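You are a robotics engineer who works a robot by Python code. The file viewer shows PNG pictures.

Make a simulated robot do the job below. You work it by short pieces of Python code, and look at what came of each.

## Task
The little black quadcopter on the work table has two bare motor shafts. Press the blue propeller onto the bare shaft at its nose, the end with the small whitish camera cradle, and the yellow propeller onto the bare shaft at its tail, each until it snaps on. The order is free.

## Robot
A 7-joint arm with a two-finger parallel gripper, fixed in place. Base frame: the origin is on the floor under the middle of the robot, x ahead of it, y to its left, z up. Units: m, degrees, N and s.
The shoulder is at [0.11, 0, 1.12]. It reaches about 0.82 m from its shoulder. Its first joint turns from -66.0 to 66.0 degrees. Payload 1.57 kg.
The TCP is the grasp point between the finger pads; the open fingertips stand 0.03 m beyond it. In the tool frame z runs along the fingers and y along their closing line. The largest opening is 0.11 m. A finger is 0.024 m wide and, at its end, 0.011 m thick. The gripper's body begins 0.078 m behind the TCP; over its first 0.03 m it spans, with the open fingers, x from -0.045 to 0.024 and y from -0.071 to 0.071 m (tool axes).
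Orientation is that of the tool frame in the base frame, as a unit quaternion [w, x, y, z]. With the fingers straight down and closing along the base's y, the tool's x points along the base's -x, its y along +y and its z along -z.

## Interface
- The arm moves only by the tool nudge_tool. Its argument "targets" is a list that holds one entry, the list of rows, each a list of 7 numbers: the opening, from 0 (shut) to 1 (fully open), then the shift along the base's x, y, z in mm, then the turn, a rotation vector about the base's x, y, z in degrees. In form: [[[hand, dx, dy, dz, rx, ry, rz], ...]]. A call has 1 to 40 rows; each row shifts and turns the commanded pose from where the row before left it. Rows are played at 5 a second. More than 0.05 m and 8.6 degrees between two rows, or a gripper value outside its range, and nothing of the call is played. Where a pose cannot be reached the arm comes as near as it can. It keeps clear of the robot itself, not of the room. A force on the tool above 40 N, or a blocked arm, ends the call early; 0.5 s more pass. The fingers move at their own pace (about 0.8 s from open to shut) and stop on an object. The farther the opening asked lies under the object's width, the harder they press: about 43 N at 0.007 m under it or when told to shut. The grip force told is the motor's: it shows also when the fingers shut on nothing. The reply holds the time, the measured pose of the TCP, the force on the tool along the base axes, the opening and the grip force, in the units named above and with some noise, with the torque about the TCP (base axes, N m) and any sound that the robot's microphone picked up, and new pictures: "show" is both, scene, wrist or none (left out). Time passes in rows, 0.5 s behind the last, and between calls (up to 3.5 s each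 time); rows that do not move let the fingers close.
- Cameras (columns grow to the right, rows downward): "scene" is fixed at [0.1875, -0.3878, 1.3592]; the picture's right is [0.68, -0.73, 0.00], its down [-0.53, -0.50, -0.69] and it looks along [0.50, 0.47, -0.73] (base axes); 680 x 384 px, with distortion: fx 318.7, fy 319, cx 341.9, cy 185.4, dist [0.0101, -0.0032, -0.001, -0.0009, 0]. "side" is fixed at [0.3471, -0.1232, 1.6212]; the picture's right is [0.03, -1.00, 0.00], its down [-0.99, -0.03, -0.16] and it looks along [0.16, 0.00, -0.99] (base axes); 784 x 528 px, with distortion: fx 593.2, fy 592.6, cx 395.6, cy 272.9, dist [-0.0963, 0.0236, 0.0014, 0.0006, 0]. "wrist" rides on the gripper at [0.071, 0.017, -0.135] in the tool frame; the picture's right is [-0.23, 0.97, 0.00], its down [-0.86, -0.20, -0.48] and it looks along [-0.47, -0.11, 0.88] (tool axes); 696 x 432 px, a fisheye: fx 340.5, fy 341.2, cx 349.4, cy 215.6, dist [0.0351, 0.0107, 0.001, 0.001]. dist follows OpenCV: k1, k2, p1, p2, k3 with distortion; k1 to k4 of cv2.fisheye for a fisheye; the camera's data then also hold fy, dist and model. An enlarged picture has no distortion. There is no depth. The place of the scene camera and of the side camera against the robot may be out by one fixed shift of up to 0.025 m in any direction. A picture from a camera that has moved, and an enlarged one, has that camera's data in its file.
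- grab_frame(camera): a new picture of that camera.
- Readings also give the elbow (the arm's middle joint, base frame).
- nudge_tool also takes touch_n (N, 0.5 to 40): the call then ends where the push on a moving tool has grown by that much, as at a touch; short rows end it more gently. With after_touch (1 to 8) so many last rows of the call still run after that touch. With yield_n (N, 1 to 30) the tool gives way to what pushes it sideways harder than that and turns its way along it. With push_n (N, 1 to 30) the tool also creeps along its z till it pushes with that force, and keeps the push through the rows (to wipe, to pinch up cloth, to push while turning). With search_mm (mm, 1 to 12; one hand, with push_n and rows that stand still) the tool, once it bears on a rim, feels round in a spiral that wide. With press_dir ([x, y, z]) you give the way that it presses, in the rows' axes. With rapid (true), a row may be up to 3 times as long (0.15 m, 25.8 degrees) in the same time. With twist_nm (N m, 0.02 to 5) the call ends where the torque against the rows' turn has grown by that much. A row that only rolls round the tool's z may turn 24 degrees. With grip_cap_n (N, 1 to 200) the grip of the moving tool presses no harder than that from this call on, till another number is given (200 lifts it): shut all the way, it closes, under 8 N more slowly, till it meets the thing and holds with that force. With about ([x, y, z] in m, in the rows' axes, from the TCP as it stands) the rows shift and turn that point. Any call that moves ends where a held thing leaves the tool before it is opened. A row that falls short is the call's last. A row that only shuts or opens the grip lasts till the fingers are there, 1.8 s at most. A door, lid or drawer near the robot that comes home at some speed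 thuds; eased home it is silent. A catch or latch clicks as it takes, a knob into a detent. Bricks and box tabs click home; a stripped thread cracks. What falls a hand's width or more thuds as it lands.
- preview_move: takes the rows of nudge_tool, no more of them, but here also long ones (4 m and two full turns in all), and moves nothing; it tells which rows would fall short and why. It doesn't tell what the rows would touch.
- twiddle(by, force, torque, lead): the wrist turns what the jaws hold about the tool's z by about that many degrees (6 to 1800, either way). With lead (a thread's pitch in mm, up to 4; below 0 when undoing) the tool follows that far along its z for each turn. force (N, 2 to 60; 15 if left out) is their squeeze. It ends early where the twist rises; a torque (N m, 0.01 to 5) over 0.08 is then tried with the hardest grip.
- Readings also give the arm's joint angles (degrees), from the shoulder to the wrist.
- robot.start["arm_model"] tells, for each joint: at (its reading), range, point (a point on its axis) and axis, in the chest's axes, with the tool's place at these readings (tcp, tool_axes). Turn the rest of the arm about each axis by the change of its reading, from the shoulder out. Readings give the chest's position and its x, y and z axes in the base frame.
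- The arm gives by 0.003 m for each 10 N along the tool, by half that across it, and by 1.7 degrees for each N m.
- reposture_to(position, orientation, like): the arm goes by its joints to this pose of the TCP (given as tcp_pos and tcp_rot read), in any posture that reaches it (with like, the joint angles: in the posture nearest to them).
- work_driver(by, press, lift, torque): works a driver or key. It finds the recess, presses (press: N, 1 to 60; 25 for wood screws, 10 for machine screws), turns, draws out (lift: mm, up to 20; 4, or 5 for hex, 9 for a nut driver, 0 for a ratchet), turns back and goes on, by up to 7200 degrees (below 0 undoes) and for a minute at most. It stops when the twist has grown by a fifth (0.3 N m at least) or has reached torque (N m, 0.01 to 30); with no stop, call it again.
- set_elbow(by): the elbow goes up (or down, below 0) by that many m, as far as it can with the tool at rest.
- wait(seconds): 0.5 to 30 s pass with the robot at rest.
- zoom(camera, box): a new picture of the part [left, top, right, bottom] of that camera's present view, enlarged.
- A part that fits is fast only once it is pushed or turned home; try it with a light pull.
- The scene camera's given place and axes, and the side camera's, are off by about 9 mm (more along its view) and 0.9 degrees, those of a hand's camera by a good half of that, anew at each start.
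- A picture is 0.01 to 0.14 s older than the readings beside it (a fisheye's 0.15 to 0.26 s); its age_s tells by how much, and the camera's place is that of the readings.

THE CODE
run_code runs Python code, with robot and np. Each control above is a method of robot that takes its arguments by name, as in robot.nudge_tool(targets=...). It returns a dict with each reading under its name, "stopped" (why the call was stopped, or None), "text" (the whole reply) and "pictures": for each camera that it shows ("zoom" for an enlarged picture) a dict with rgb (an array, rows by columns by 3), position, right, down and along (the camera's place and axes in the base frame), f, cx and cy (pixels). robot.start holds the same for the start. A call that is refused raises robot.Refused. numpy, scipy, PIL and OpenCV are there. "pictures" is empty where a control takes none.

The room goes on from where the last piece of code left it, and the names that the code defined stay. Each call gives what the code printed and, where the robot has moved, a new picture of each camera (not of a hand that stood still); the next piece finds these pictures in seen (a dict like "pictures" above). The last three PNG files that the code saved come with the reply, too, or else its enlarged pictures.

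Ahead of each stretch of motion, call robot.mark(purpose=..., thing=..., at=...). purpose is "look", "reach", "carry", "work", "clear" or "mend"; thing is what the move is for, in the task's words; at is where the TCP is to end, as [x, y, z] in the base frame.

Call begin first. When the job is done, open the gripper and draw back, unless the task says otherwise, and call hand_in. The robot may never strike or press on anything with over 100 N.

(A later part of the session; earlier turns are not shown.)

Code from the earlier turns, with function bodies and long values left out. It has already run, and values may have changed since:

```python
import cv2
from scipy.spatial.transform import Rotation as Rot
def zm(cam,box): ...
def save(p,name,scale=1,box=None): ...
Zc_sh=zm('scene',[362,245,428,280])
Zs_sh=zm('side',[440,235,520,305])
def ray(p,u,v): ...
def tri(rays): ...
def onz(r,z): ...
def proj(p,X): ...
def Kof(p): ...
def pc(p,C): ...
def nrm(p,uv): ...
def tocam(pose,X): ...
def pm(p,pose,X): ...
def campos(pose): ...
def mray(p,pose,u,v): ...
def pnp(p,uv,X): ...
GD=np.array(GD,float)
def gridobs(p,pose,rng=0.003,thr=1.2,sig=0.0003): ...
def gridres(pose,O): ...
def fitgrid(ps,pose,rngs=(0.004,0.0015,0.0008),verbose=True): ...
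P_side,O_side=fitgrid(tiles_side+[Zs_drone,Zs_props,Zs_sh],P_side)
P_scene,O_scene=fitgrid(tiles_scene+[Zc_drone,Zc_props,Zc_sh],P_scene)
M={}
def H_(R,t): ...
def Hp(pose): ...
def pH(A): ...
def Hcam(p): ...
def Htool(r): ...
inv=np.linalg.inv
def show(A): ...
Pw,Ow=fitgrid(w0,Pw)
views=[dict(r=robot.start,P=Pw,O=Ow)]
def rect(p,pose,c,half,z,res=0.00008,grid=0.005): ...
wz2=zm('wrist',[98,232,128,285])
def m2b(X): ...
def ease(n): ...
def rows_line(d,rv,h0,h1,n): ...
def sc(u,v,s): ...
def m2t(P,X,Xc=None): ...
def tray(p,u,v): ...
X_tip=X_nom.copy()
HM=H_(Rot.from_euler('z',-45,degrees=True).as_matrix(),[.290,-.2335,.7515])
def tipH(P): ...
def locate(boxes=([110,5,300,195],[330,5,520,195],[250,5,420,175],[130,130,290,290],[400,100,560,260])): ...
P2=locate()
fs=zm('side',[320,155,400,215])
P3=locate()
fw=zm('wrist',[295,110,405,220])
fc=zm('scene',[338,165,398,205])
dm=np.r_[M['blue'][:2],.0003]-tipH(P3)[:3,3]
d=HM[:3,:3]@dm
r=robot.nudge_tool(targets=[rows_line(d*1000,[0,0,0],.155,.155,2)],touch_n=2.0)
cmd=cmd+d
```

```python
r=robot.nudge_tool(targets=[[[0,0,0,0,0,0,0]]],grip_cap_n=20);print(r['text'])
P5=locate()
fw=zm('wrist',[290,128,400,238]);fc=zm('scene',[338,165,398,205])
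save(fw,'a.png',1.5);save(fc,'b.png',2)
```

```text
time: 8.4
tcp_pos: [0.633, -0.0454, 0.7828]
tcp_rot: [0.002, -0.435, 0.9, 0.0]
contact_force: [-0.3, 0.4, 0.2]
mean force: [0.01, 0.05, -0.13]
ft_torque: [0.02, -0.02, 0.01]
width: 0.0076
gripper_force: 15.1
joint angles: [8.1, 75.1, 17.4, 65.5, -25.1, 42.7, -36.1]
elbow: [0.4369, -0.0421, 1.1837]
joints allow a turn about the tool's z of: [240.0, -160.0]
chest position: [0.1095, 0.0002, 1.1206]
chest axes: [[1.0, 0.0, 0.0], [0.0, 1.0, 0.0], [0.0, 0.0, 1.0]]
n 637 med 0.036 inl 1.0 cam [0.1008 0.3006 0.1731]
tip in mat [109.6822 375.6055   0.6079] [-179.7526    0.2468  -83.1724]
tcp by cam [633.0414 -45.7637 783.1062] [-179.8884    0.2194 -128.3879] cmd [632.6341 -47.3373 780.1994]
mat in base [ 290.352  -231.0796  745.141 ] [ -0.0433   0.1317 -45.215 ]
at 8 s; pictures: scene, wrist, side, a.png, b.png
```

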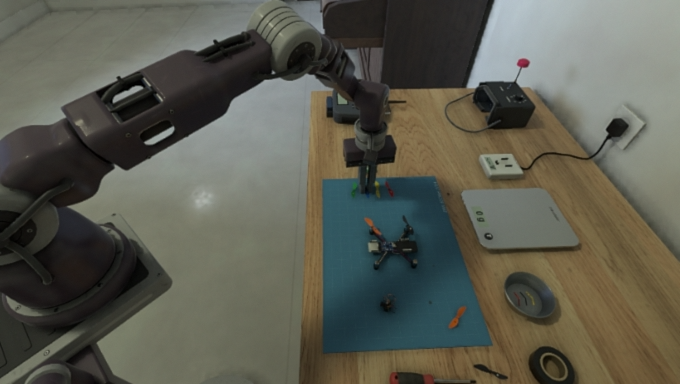

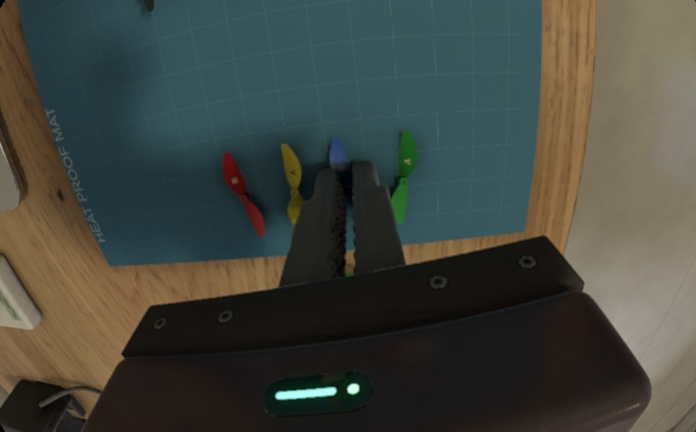

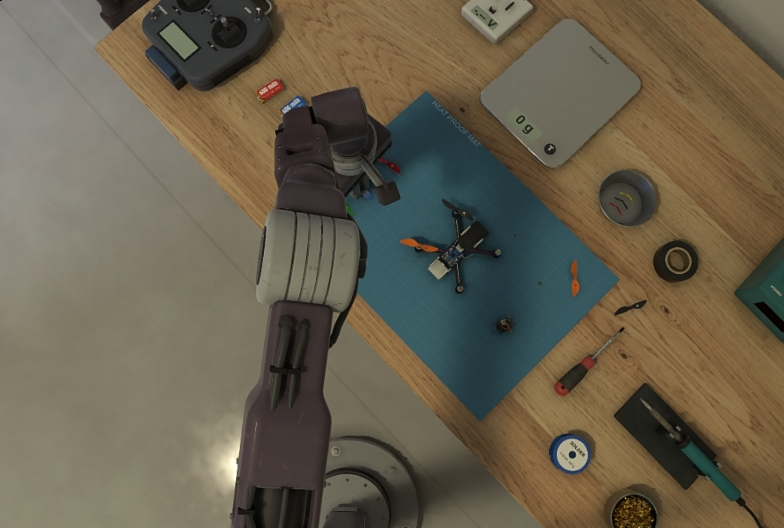

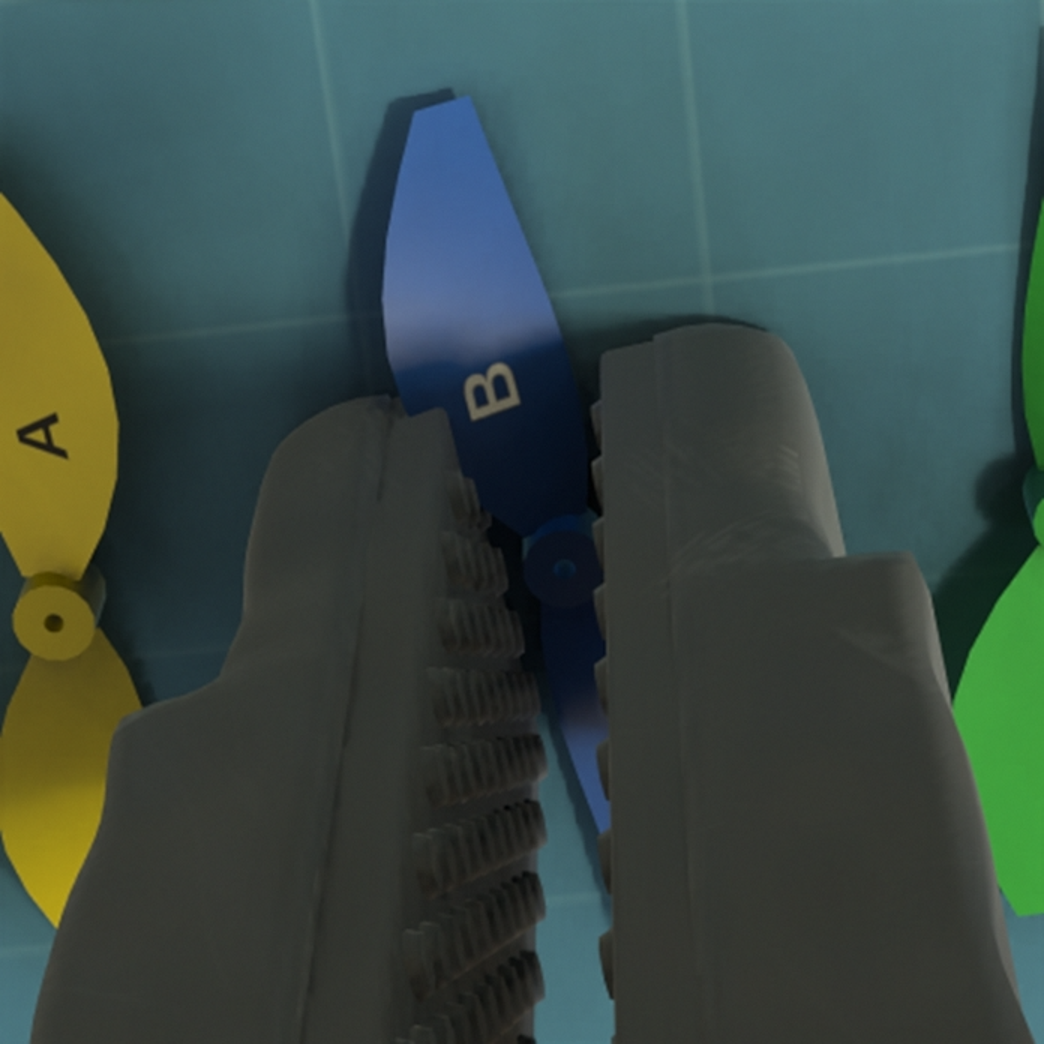

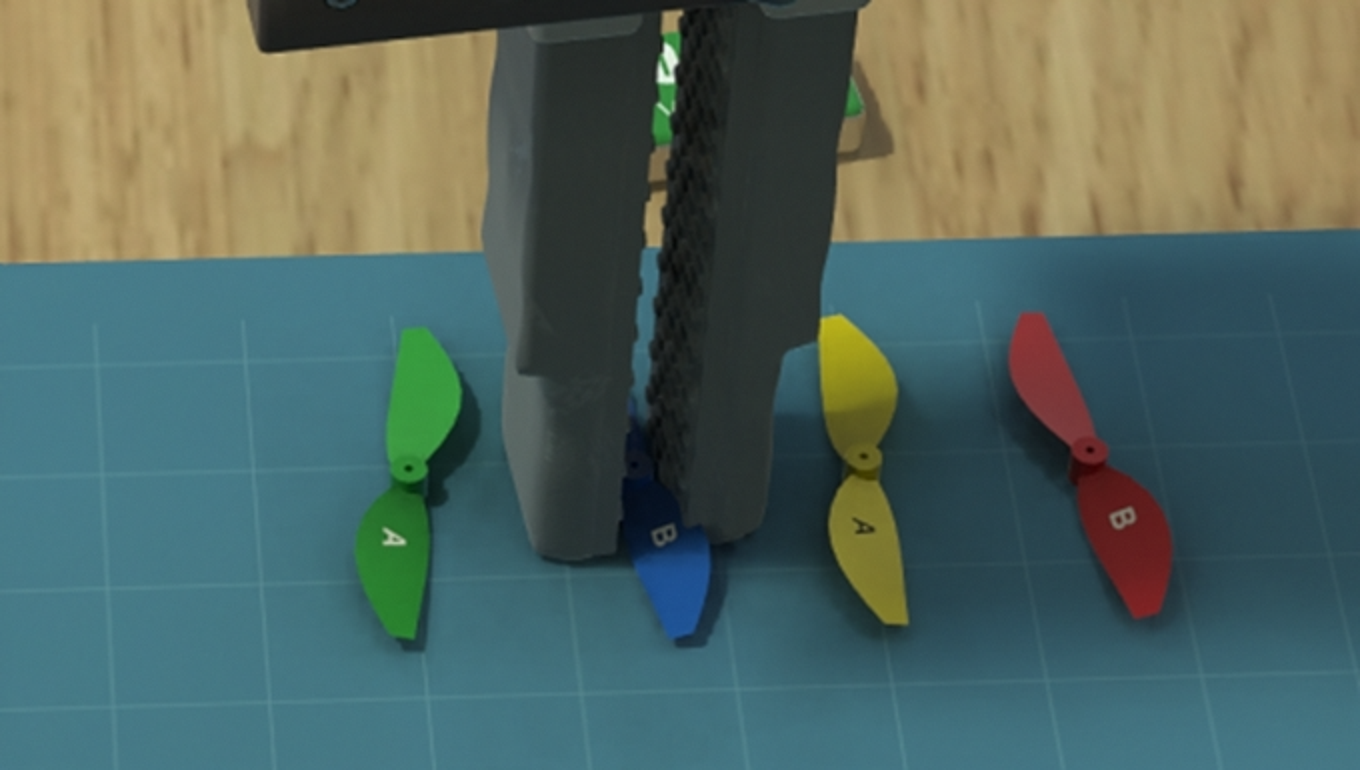

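```python
def tipray(p,u,v):
    n=nrm(p,[u,v])[0];d=X_tip[:3,:3]@np.r_[n,1];return X_tip[:3,3].copy(),d/np.linalg.norm(d)
hub_m=onz(mray(fw,P5,*sc(564,568.5,1.5)),.0047);print(hub_m*1000)
hub_t=m2t(P5,hub_m,X_tip);print('hub in tip frame',hub_t*1000)
fw_grasp_blue=fw
def bez(ctrl,n,h0,h1,rv=(0,0,0)):
    ctrl=np.array(ctrl,float);from scipy.special import comb
    k=len(ctrl)-1;t=np.linspace(0,1,400)
    C=sum(comb(k,i)*(t**i*(1-t)**(k-i))[:,None]*ctrl[i] for i in range(k+1))
    L=np.r_[0,np.cumsum(np.linalg.norm(np.diff(C,axis=0),axis=1))];s=ease(n)
    Q=np.c_[[np.interp(s*L[-1],L,C[:,j]) for j in range(3)]].T
    D=np.diff(Q,axis=0)@HM[:3,:3].T*1000
    return [[float(h0+(h1-h0)*s[i+1]),*map(float,D[i]),*map(float,np.array(rv)*(s[i+1]-s[i]))] for i in range(n)],Q
still=lambda h,n=1:[[h,0,0,0,0,0,0] for _ in range(n)]
tcp_ref=np.array(r['tcp_pos']);tip_ref=tipH(P5)[:3,3].copy()
def tcp_of(tip): return [float(round(x,4)) for x in tcp_ref+HM[:3,:3]@(np.array(tip)-tip_ref)]
p0=tipH(P5)[:3,3];p1=np.r_[M['nose'][0],M['nose'][1]+.027,.052]
rows,Q=bez([p0,p0+[0,0,.075],p1+[0,.07,.03],p1],12,0,0);print(Q*1000)
robot.mark(purpose='carry',thing='blue propeller',at=tcp_of(M['nose']+[0,0,.003]))
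r=robot.nudge_tool(targets=[rows+still(0,1)]);print(r['text'])
P6=locate()
fw=zm('wrist',[290,128,400,238]);fw2=zm('wrist',[290,80,400,190]);fc=zm('scene',[345,215,425,275])
save(fw,'a.png',1.5);save(fw2,'b.png',1.5);save(fc,'c.png',2)
```

```text
[109.7855 375.1424   4.7   ]
hub in tip frame [ 0.4544 -0.0652 -4.0938]
[[109.6822 375.6055   0.6079]
 [109.6834 375.4936   4.5016]
 [109.7016 373.7739  15.7755]
 [109.7774 366.4379  32.3027]
 [109.9423 349.7691  48.9197]
 [110.1719 325.0318  60.888 ]
 [110.4167 296.1719  67.2095]
 [110.6378 266.6445  68.7146]
 [110.8094 239.1645  66.629 ]
 [110.9198 215.888   62.3369]
 [110.9729 198.4069  57.4037]
 [110.9878 187.6778  53.492 ]
 [110.9889 184.0791  52.    ]]
time: 11.1
tcp_pos: [0.4984, -0.1814, 0.8351]
tcp_rot: [-0.001, -0.436, 0.9, -0.002]
contact_force: [0.1, -0.4, 0.2]
ft_torque: [-0.01, 0.0, 0.0]
width: 0.007
gripper_force: 34.6
joint angles: [26.9, 56.4, 11.6, 102.2, -24.8, 24.0, -49.0]
elbow: [0.3759, -0.1274, 1.2852]
joints allow a turn about the tool's z of: [290.0, -160.0]
chest position: [0.1095, 0.0002, 1.1206]
chest axes: [[1.0, 0.0, 0.0], [0.0, 1.0, 0.0], [0.0, 0.0, 1.0]]
n 1013 med 0.023 inl 0.99 cam [0.1017 0.1107 0.2258]
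tip in mat [110.8445 186.0908  53.4498] [-179.7364    0.3625  -83.376 ]
tcp by cam [ 500.1067 -182.8315  835.6787] [ 179.9959   -0.0162 -128.2904] cmd [632.6341 -47.3373 780.1994]
mat in base [ 290.8194 -235.1172  746.0824] [ -0.4071   0.2222 -44.9144]
at 11 s; pictures: scene, wrist, side, a.png, b.png, c.png
```

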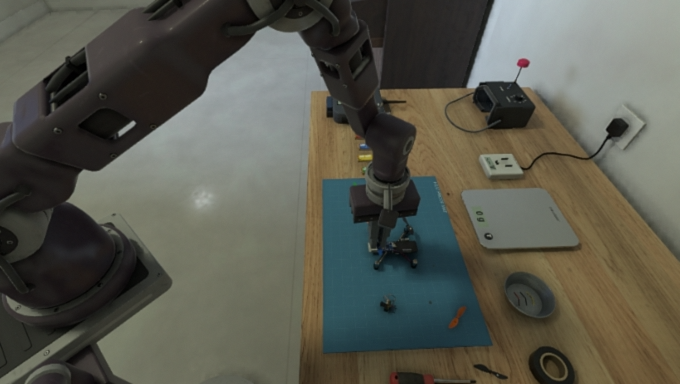

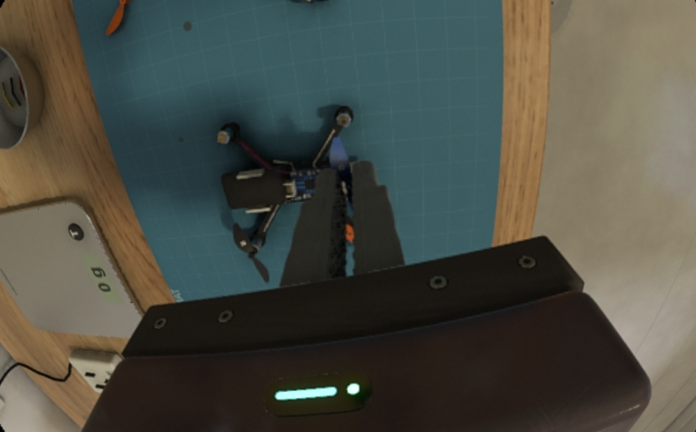

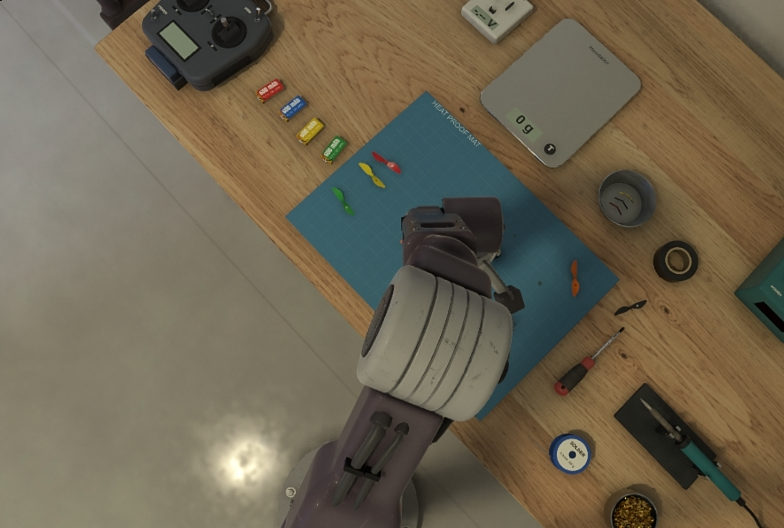

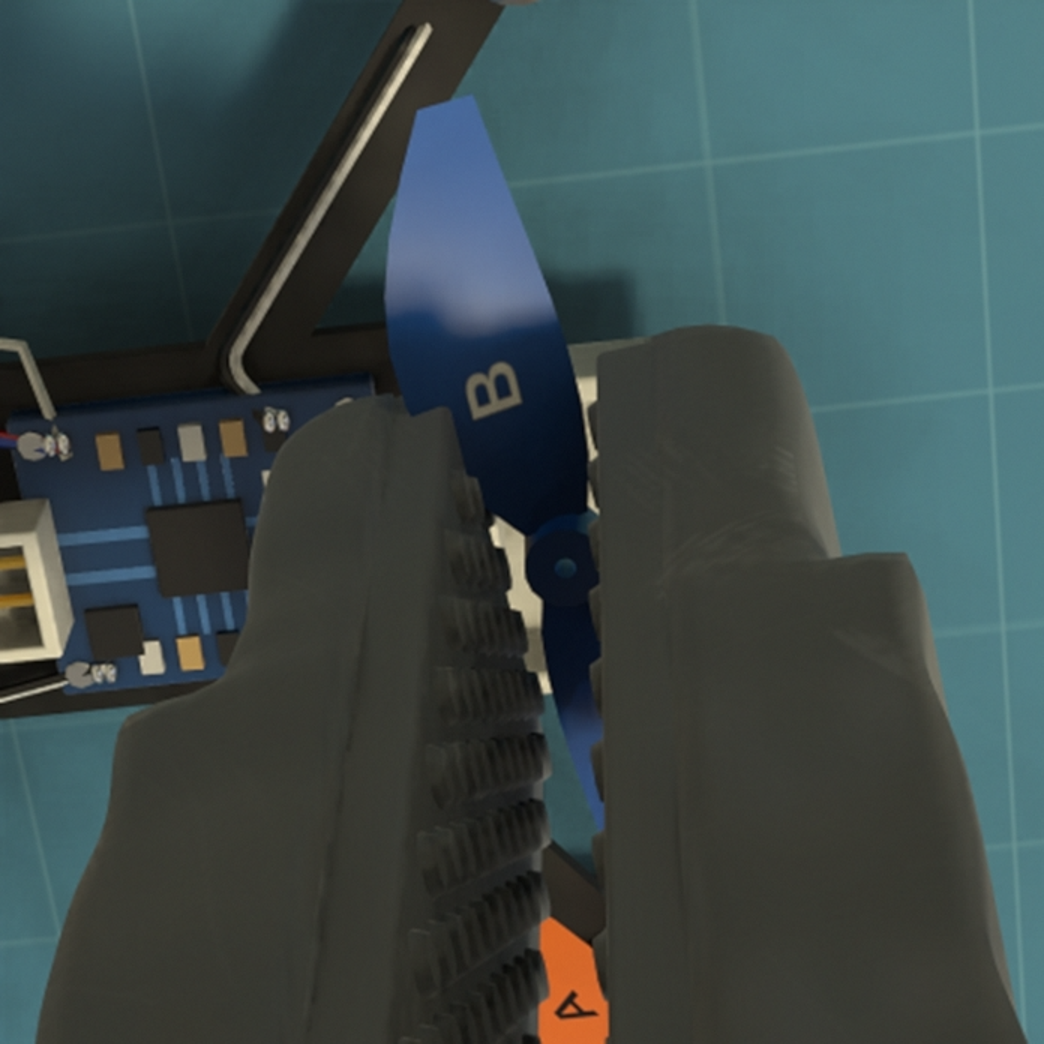

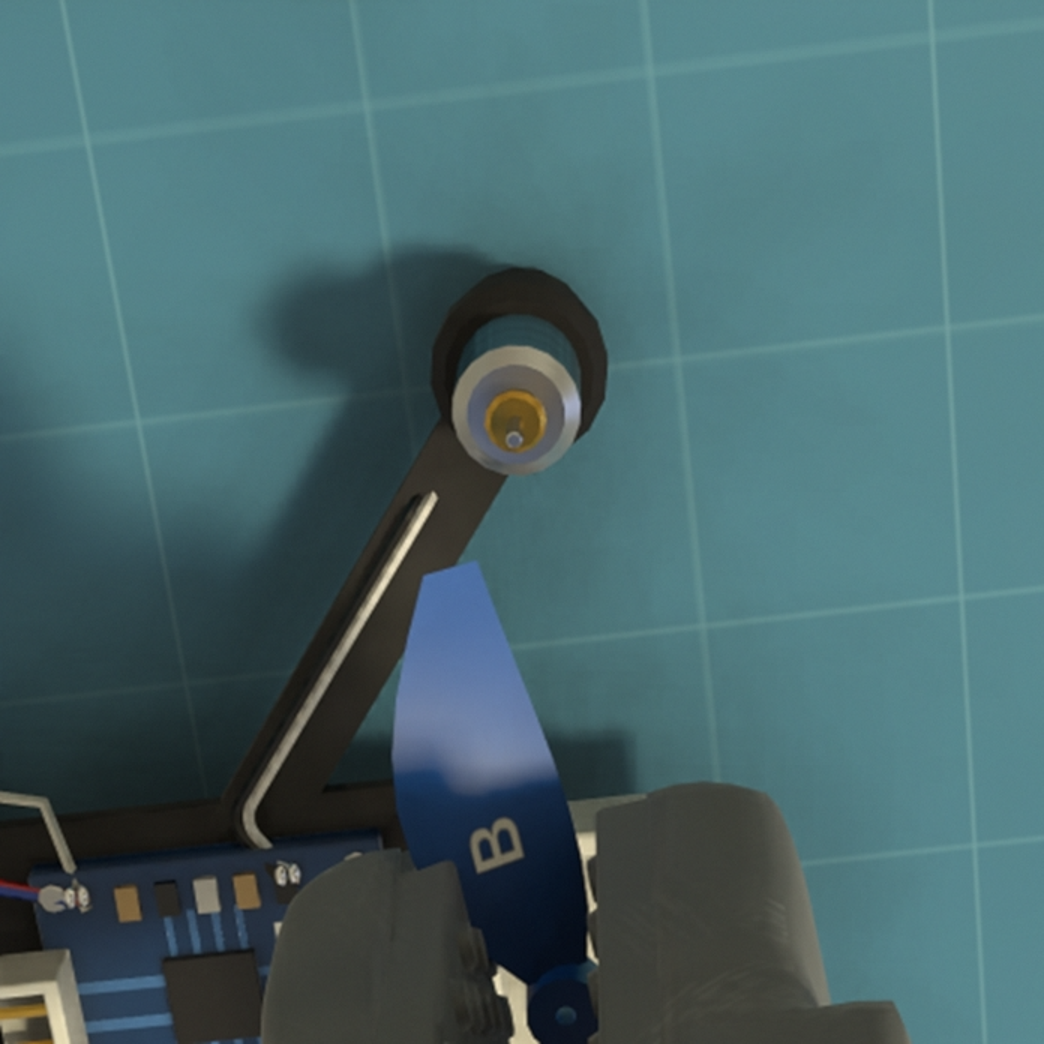

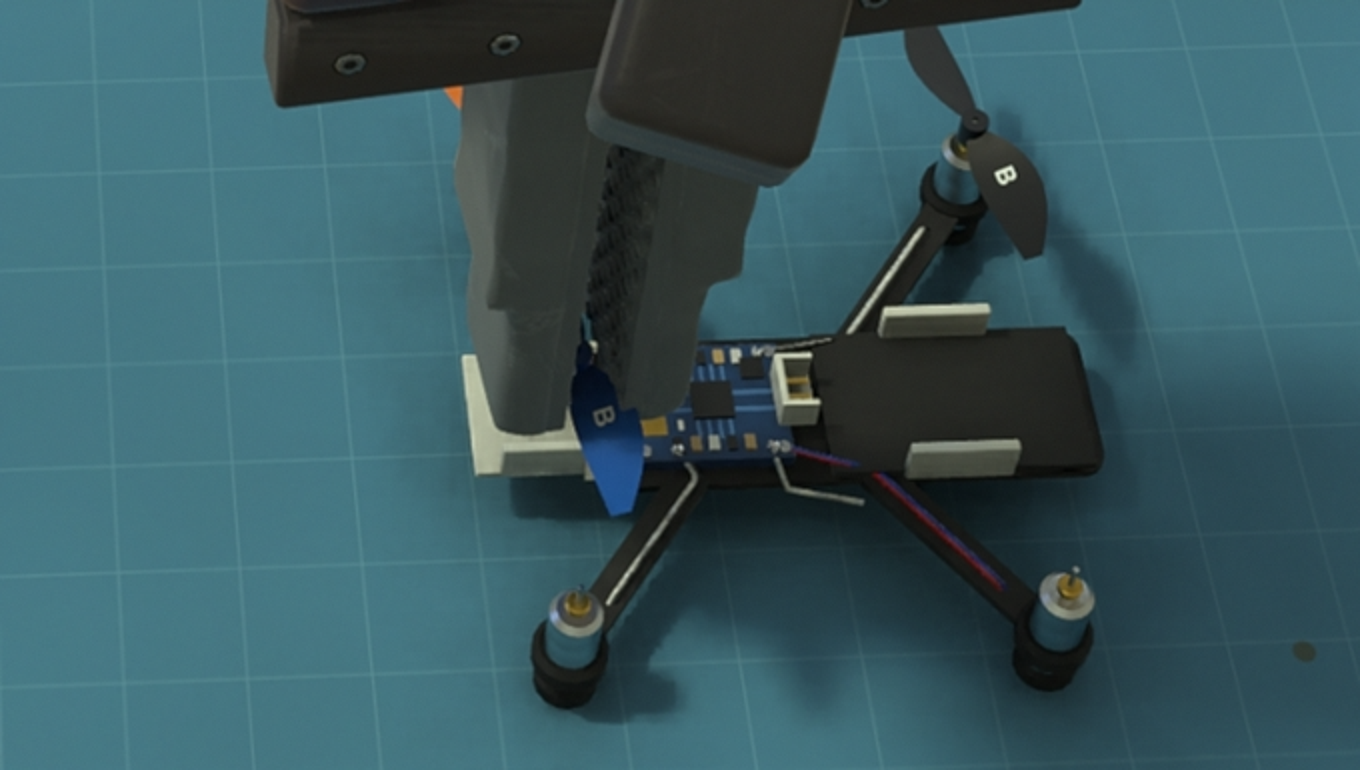

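```python
rn=mray(fw2,P6,*sc(514,439.5,1.5));print(onz(rn,.0303)*1000, onz(mray(fw2,P6,*sc(515.5,421,1.5)),.0255)*1000)
X,e=tri([rn,mray(wz2,Pw,262,259),mray(Zc_sh,P_scene,157.3,173.9),mray(Zs_sh,P_side,246,398.5)]);print(X*1000,e)
X,e=tri([rn,mray(wz2,Pw,262,259)]);print(X*1000,e)
ft=zm('wrist',[190,100,262,172]);save(ft,'a.png',1.5)
print(pm(ft,P6,M['tail'])*1.5)
save(Zs_sh,'b.png',10,(205,365,285,445));save(Zs_sh,'c.png',10,(485,95,565,175))
```

```text
[111.0405 157.2103  30.3   ] [111.0241 157.1672  25.5   ]
[111.0168 157.1112  30.3561] [0.08580438714758486, 0.2532805192829029, 0.15897338672008304, 0.36832833334409487]
[111.0827 157.2558  30.4208] [0.08619108449048439, 0.08619108449040472]
[[463.0952 609.2581]]
at 11 s; pictures: a.png, b.png, c.png
```

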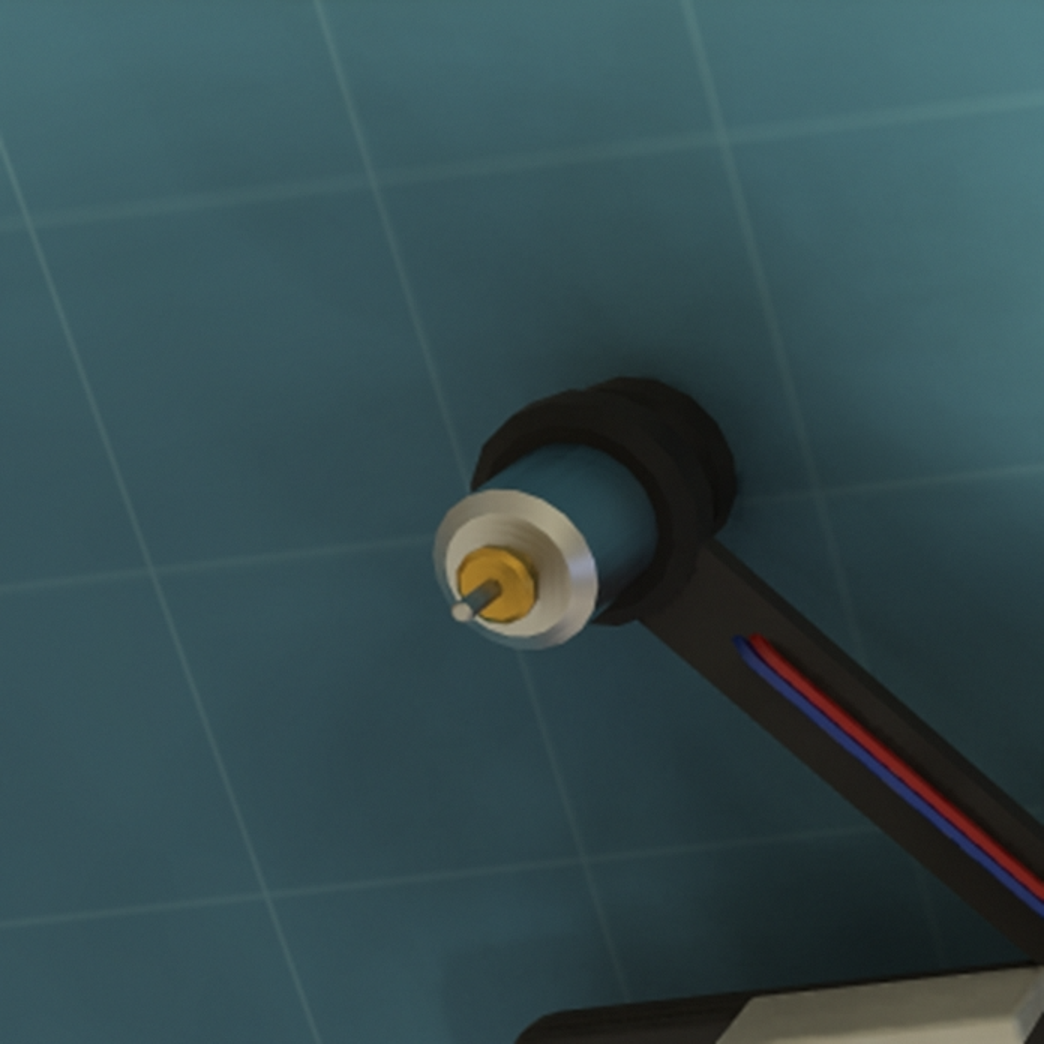

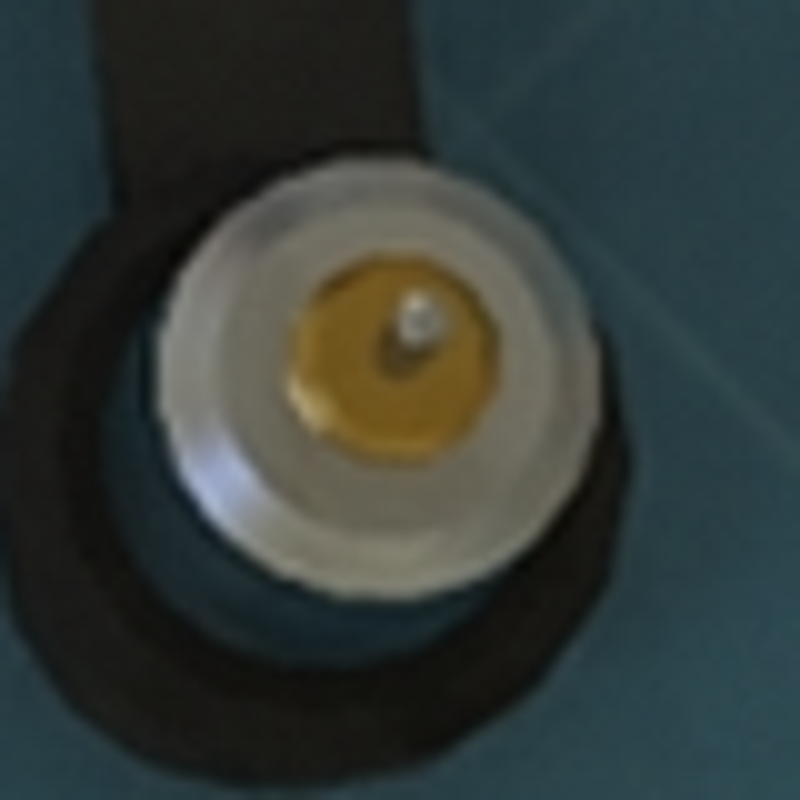

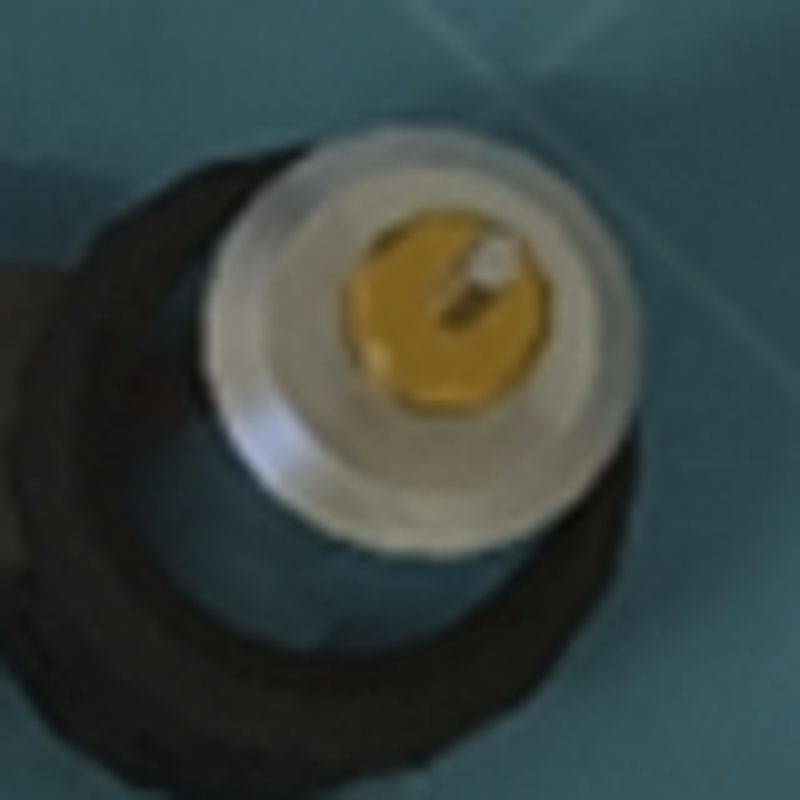

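```python
M['nose'],e=tri([rn,rn,mray(wz2,Pw,262,259),mray(Zc_sh,P_scene,157.3,173.9),mray(Zs_sh,P_side,246.6,396.4)]);print(M['nose']*1000,e)
rt=mray(ft,P6,*sc(462,612,1.5))
M['tail'],e=tri([rt,rt,mray(wz2,Pw,187,552),mray(Zc_sh,P_scene,554,159.5),mray(Zs_sh,P_side,533.7,120.5)]);print(M['tail']*1000,e)
o,d=tipray(fw,*sc(565.5,568,1.5));hub_t=o+d*(hub_t[2]-o[2])/d[2];print(hub_t*1000)
hb_t=hub_t+[0,0,.0047]
def hubm(P): return (tipH(P)@np.r_[hb_t,1])[:3]
print('check by scene cam',tri([mray(fc,P_scene,*sc(621,514,2)),mray(fw,P6,*sc(445,103,1.5))]),pm(fc,P_scene,(tipH(P6)@np.r_[hub_t,1])[:3])*2)
p0=hubm(P6);p1=M['nose']+[0,0.0005,.0035]
rows,Q=bez([p0,p1+[0,0.003,.012],p1],5,0,0);print(Q*1000)
r=robot.nudge_tool(targets=[rows+still(0,2)]);print(r['text'])
P7=locate();print('hub bottom - shaft tip',(hubm(P7)-M['nose'])*1000)
fw=zm('wrist',[290,128,400,238]);fc=zm('scene',[345,230,415,280])
save(fw,'a.png',1.5);save(fc,'b.png',2)
```

```text
[111.1049 157.1763  30.3273] [0.07118618977106535, 0.07118618977106535, 0.16016473406993853, 0.13305885811333368, 0.0682804909152689]
[189.1838 157.2062  30.1635] [0.04273551426798604, 0.04273551426798604, 0.092019773584244, 0.08747959642904732, 0.15037980097054457]
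[ 0.4655  0.0275 -4.0938]
check by scene cam (array([0.1157, 0.1604, 0.0464]), [0.6844337033050861, 0.6844337033051368]) [[571.8315 334.2089]]
[[110.8733 185.6294  52.8405]
 [110.9031 182.4027  51.8841]
 [110.9781 174.133   48.8545]
 [111.0592 164.6762  43.5065]
 [111.1007 158.8789  36.9622]
 [111.1049 157.6763  33.8273]]
time: 12.6
tcp_pos: [0.4796, -0.2012, 0.8153]
tcp_rot: [-0.002, -0.435, 0.901, -0.001]
contact_force: [-0.6, 0.4, -0.3]
mean force: [0.4, -0.07, -0.02]
ft_torque: [-0.03, 0.01, -0.01]
width: 0.007
gripper_force: 34.5
joint angles: [29.4, 58.4, 9.8, 104.1, -26.1, 19.8, -50.9]
elbow: [0.3735, -0.143, 1.2749]
joints allow a turn about the tool's z of: [300.0, -160.0]
chest position: [0.1095, 0.0002, 1.1206]
chest axes: [[1.0, 0.0, 0.0], [0.0, 1.0, 0.0], [0.0, 0.0, 1.0]]
n 465 med 0.017 inl 0.98 cam [0.1027 0.0866 0.2064]
tip in mat [111.6992 160.6152  33.395 ] [-179.8332   -0.0853  -83.3784]
tcp by cam [ 480.5049 -200.8796  815.7958] [-179.9189   -0.1848 -128.4021] cmd [632.6341 -47.3373 780.1994]
mat in base [ 288.8434 -234.1683  744.9441] [ -0.1087   0.0737 -45.024 ]
hub bottom - shaft tip [0.6225 2.9728 2.4621]
at 13 s; pictures: scene, wrist, side, a.png, b.png
```

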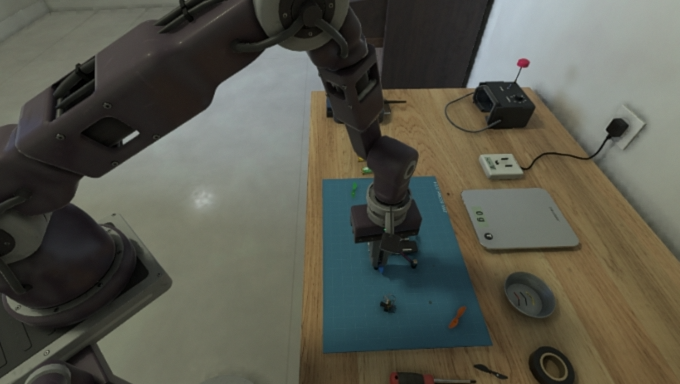

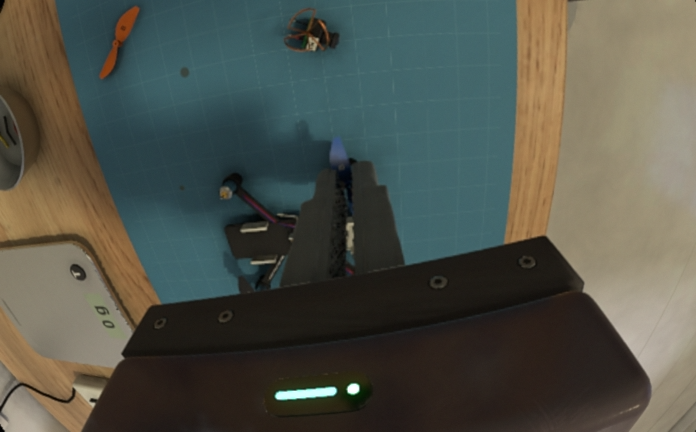

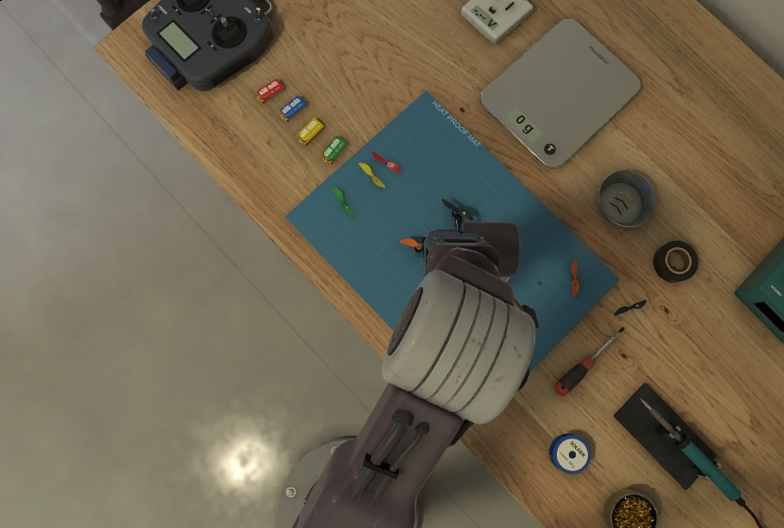

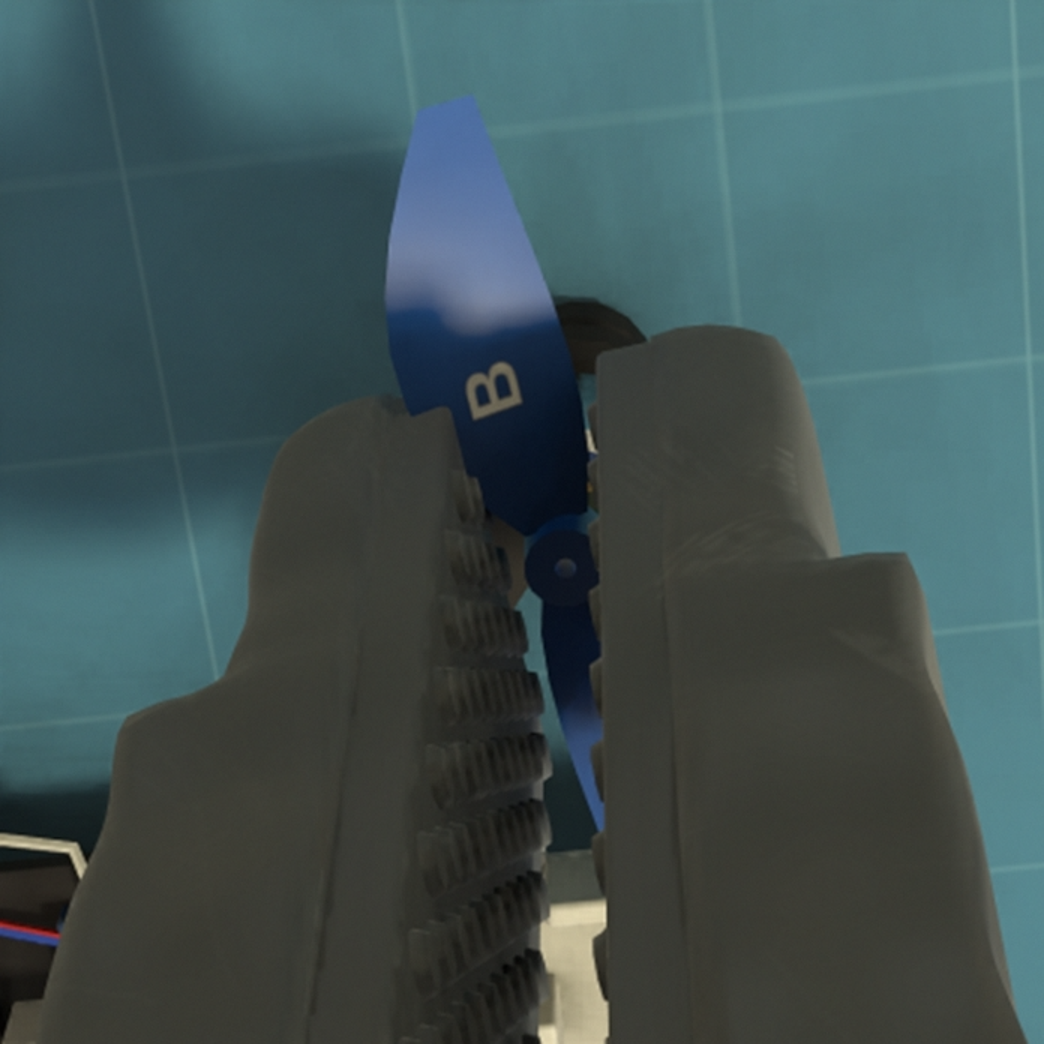

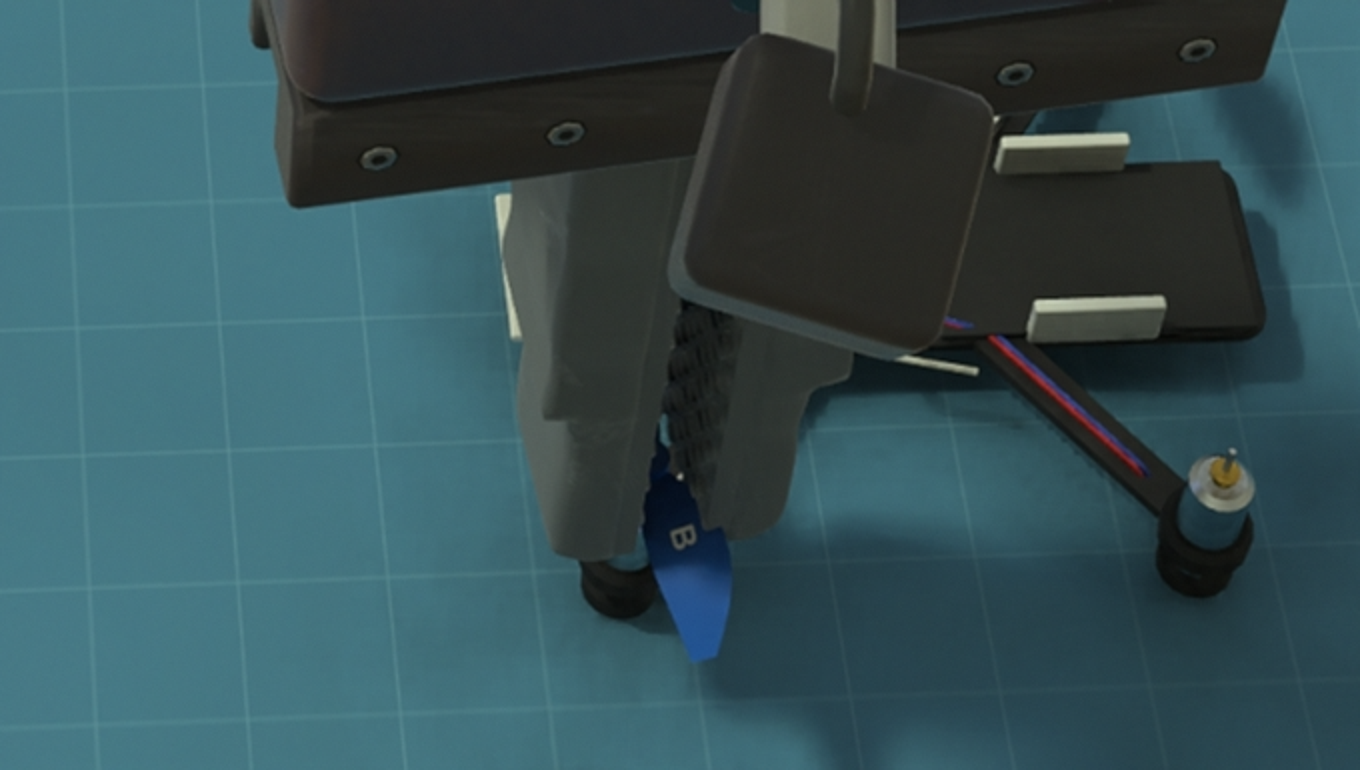

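```python
def mv(dm,h=0,n=2,ns=3,rv=(0,0,0),**kw):
    return robot.nudge_tool(targets=[rows_line(HM[:3,:3]@np.array(dm,float),rv,h,h,n)+still(h,ns)],**kw)
BX=([80,5,270,195],[340,5,520,185],[230,5,400,175],[100,150,250,300],[380,120,520,260])
def check(key,cbox=[345,230,415,280]):
    global fw,fc
    P=locate(BX);e=(hubm(P)-M[key])*1000;print('hub bottom - shaft tip',e)
    fw=zm('wrist',[290,128,400,238]);fc=zm('scene',cbox)
    save(fw,'a.png',1.5);save(fc,'b.png',2)
    return P,e
e=(hubm(P7)-M['nose'])*1000
r=mv([-e[0],-e[1],-0.7]);print(r['text'])
P8,e=check('nose')
```

```text
time: 13.7
tcp_pos: [0.4776, -0.202, 0.8154]
tcp_rot: [-0.002, -0.435, 0.901, -0.001]
contact_force: [1.1, -0.1, 0.1]
mean force: [-0.22, -0.04, -0.06]
ft_torque: [0.02, 0.0, 0.02]
width: 0.007
gripper_force: 34.7
joint angles: [29.4, 58.4, 9.6, 104.5, -26.2, 19.3, -51.0]
elbow: [0.3716, -0.1465, 1.2755]
joints allow a turn about the tool's z of: [300.0, -160.0]
chest position: [0.1095, 0.0002, 1.1206]
chest axes: [[1.0, 0.0, 0.0], [0.0, 1.0, 0.0], [0.0, 0.0, 1.0]]
n 901 med 0.024 inl 0.98 cam [0.1016 0.0798 0.2053]
tip in mat [110.7699 153.6666  32.3081] [-179.7821   -0.1142  -83.3812]
tcp by cam [ 478.2473 -203.8954  814.457 ] [ 179.9826   -0.1926 -128.4479] cmd [632.6341 -47.3373 780.1994]
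mat in base [ 292.0268 -232.6911  744.9597] [ -0.1049   0.2248 -45.0675]
hub bottom - shaft tip [-0.3063 -3.9761  1.3754]
at 14 s; pictures: scene, wrist, side, a.png, b.png
```

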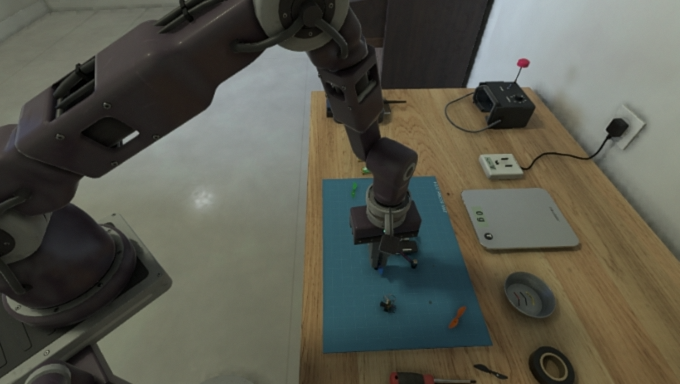

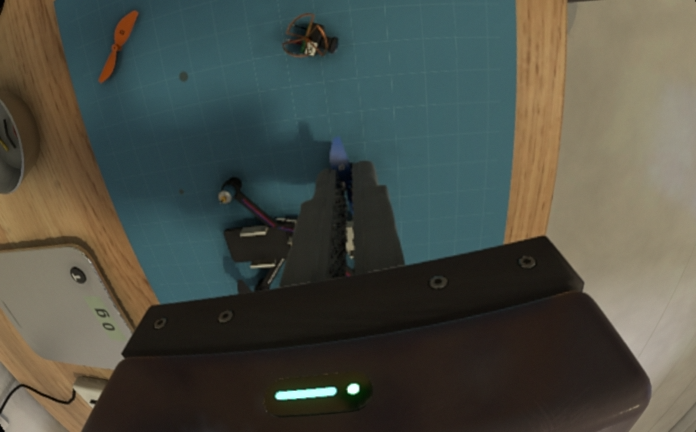

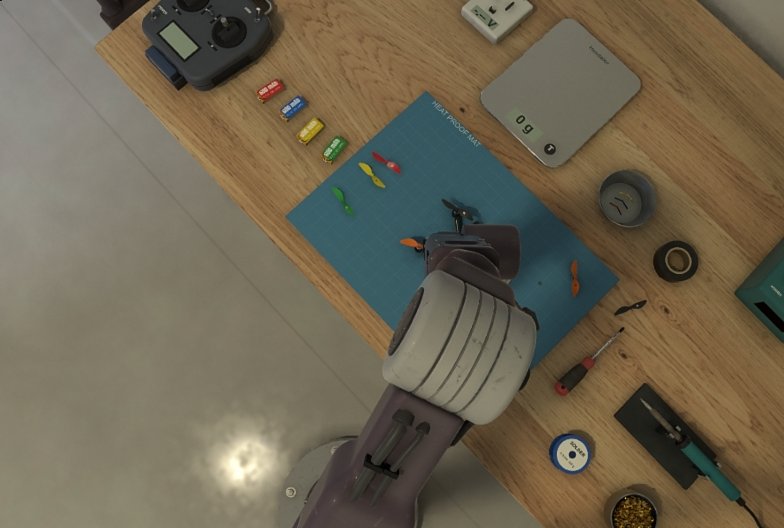

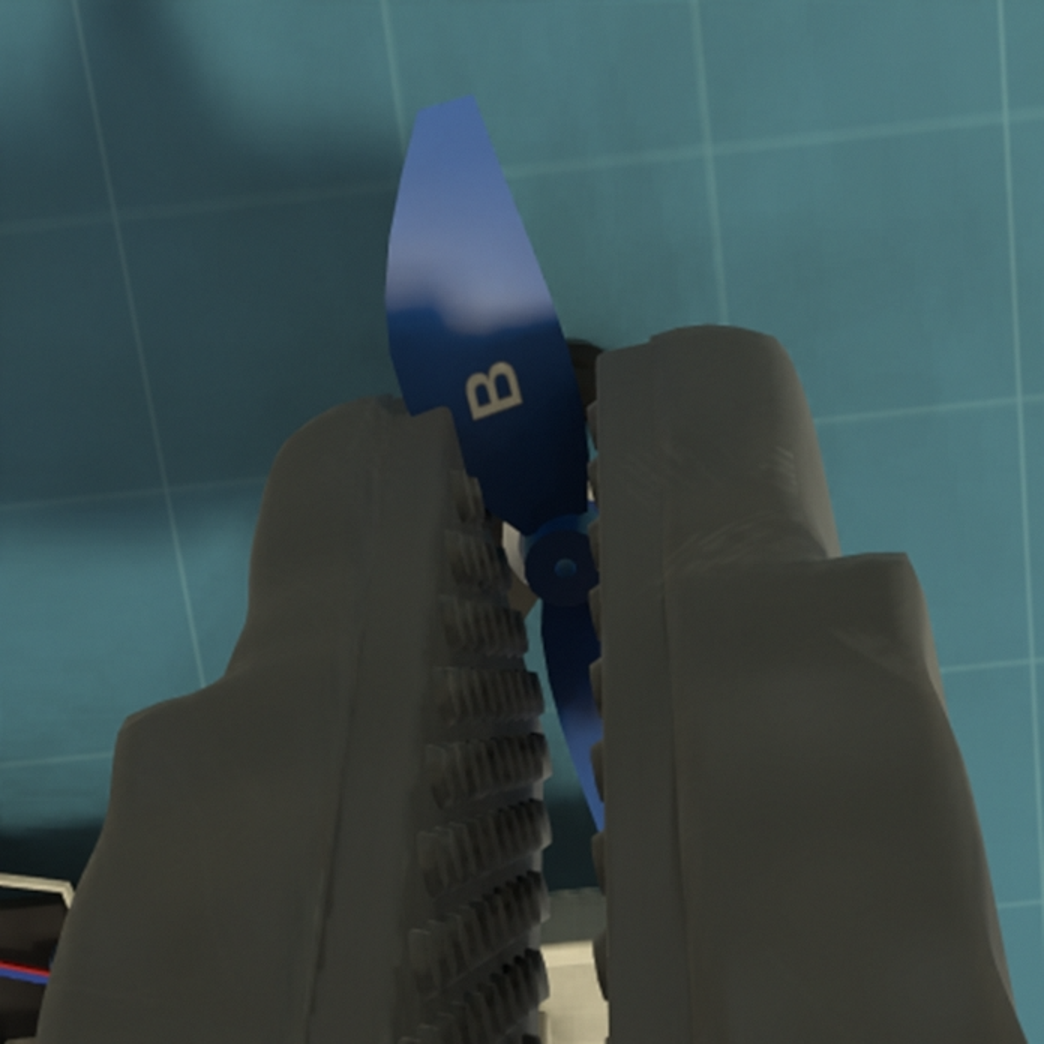

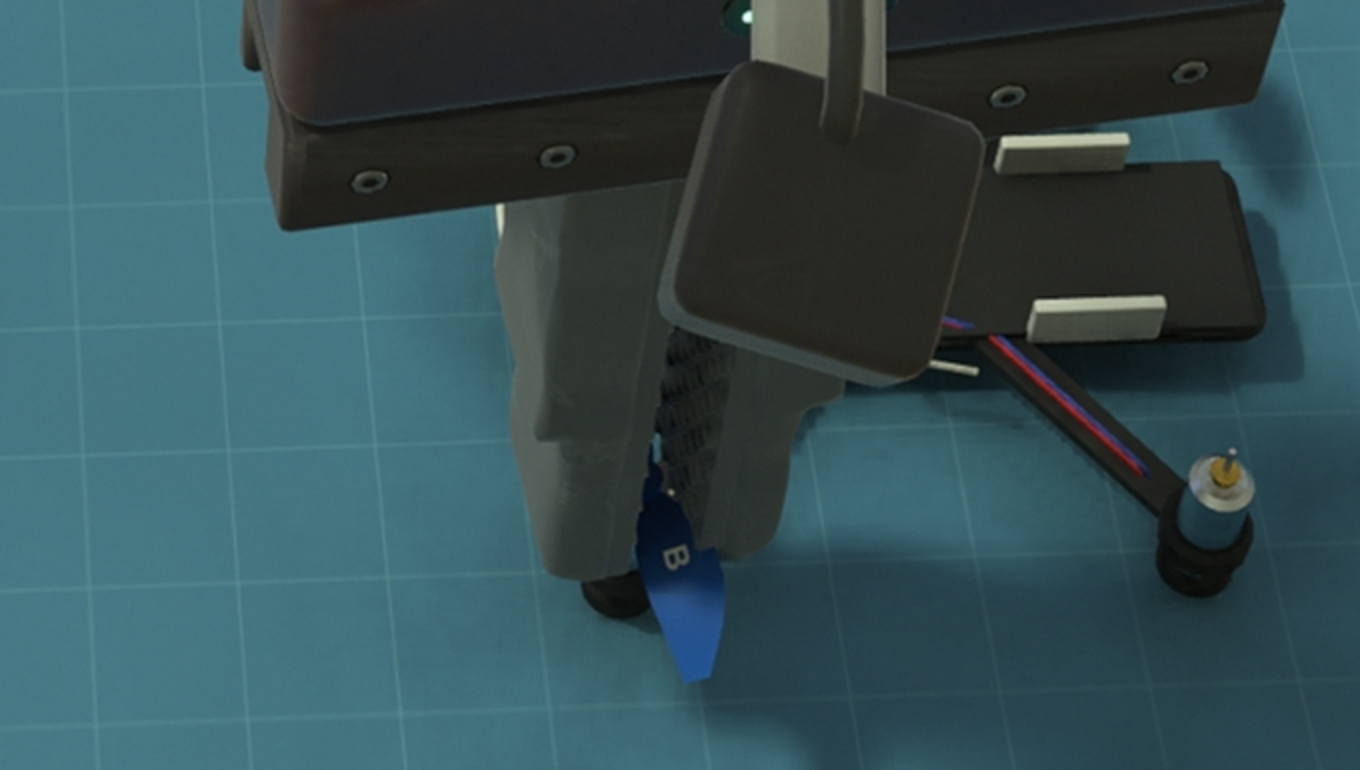

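```python
for v in views:
    k=v['O'][:,0].astype(int);print(int(GD[k,0].sum()),int(GD[k,1].sum()),end=' | ')
print()
HMn=H_(Rot.from_euler('xyz',[-.07,.14,-45.02],degrees=True).as_matrix(),[.2912,-.2325,.7447])
def locate(boxes=BX):
    W=robot.grab_frame(camera='wrist')['pictures']['wrist']
    P0=pH(inv(Hcam(W))@HMn)
    wt=[zm('wrist',b) for b in boxes]
    P,O=fitgrid(wt,P0,rngs=(0.006,0.002,0.001,0.0007))
    k=O[:,0].astype(int);nx,ny=int(GD[k,0].sum()),int(GD[k,1].sum());print('lines',nx,ny)
    assert min(nx,ny)>0.3*(nx+ny)
    views.append(dict(W=W,P=P,O=O))
    print('tip in mat',*show(tipH(P)))
    return P
P8,e=check('nose')
# cross-checks: tail shaft in the wrist view, finger corner in the scene view
ft=zm('wrist',[190,160,262,232]);im=ft['rgb'].astype(np.uint8).copy();u=pm(ft,P8,M['tail'])[0];cv2.circle(im,(int(round(u[0])),int(round(u[1]))),12,(255,0,0),1);save(im,'a.png',1.5)
im=cv2.resize(fc['rgb'].astype(np.uint8),None,fx=2,fy=2,interpolation=cv2.INTER_CUBIC)
for X in ([.0117,.0046,0],[.0117,-.0046,0],hub_t):
    u=pm(fc,P_scene,(tipH(P8)@np.r_[X,1])[:3])[0]*2+.5;cv2.circle(im,(int(round(u[0])),int(round(u[1]))),1,(255,0,0),-1)
save(im,'b.png',3,(520,400,820,700))
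```

```text
771 807 | 360 374 | 343 327 | 320 314 | 321 310 | 326 311 | 497 516 | 3 462 | 443 458 | 
n 901 med 0.023 inl 0.98 cam [0.1016 0.0798 0.2053]
lines 443 458
tip in mat [110.7702 153.6667  32.3088] [-179.7825   -0.1148  -83.3813]
hub bottom - shaft tip [-0.3059 -3.976   1.3761]
at 14 s; pictures: a.png, b.png
```

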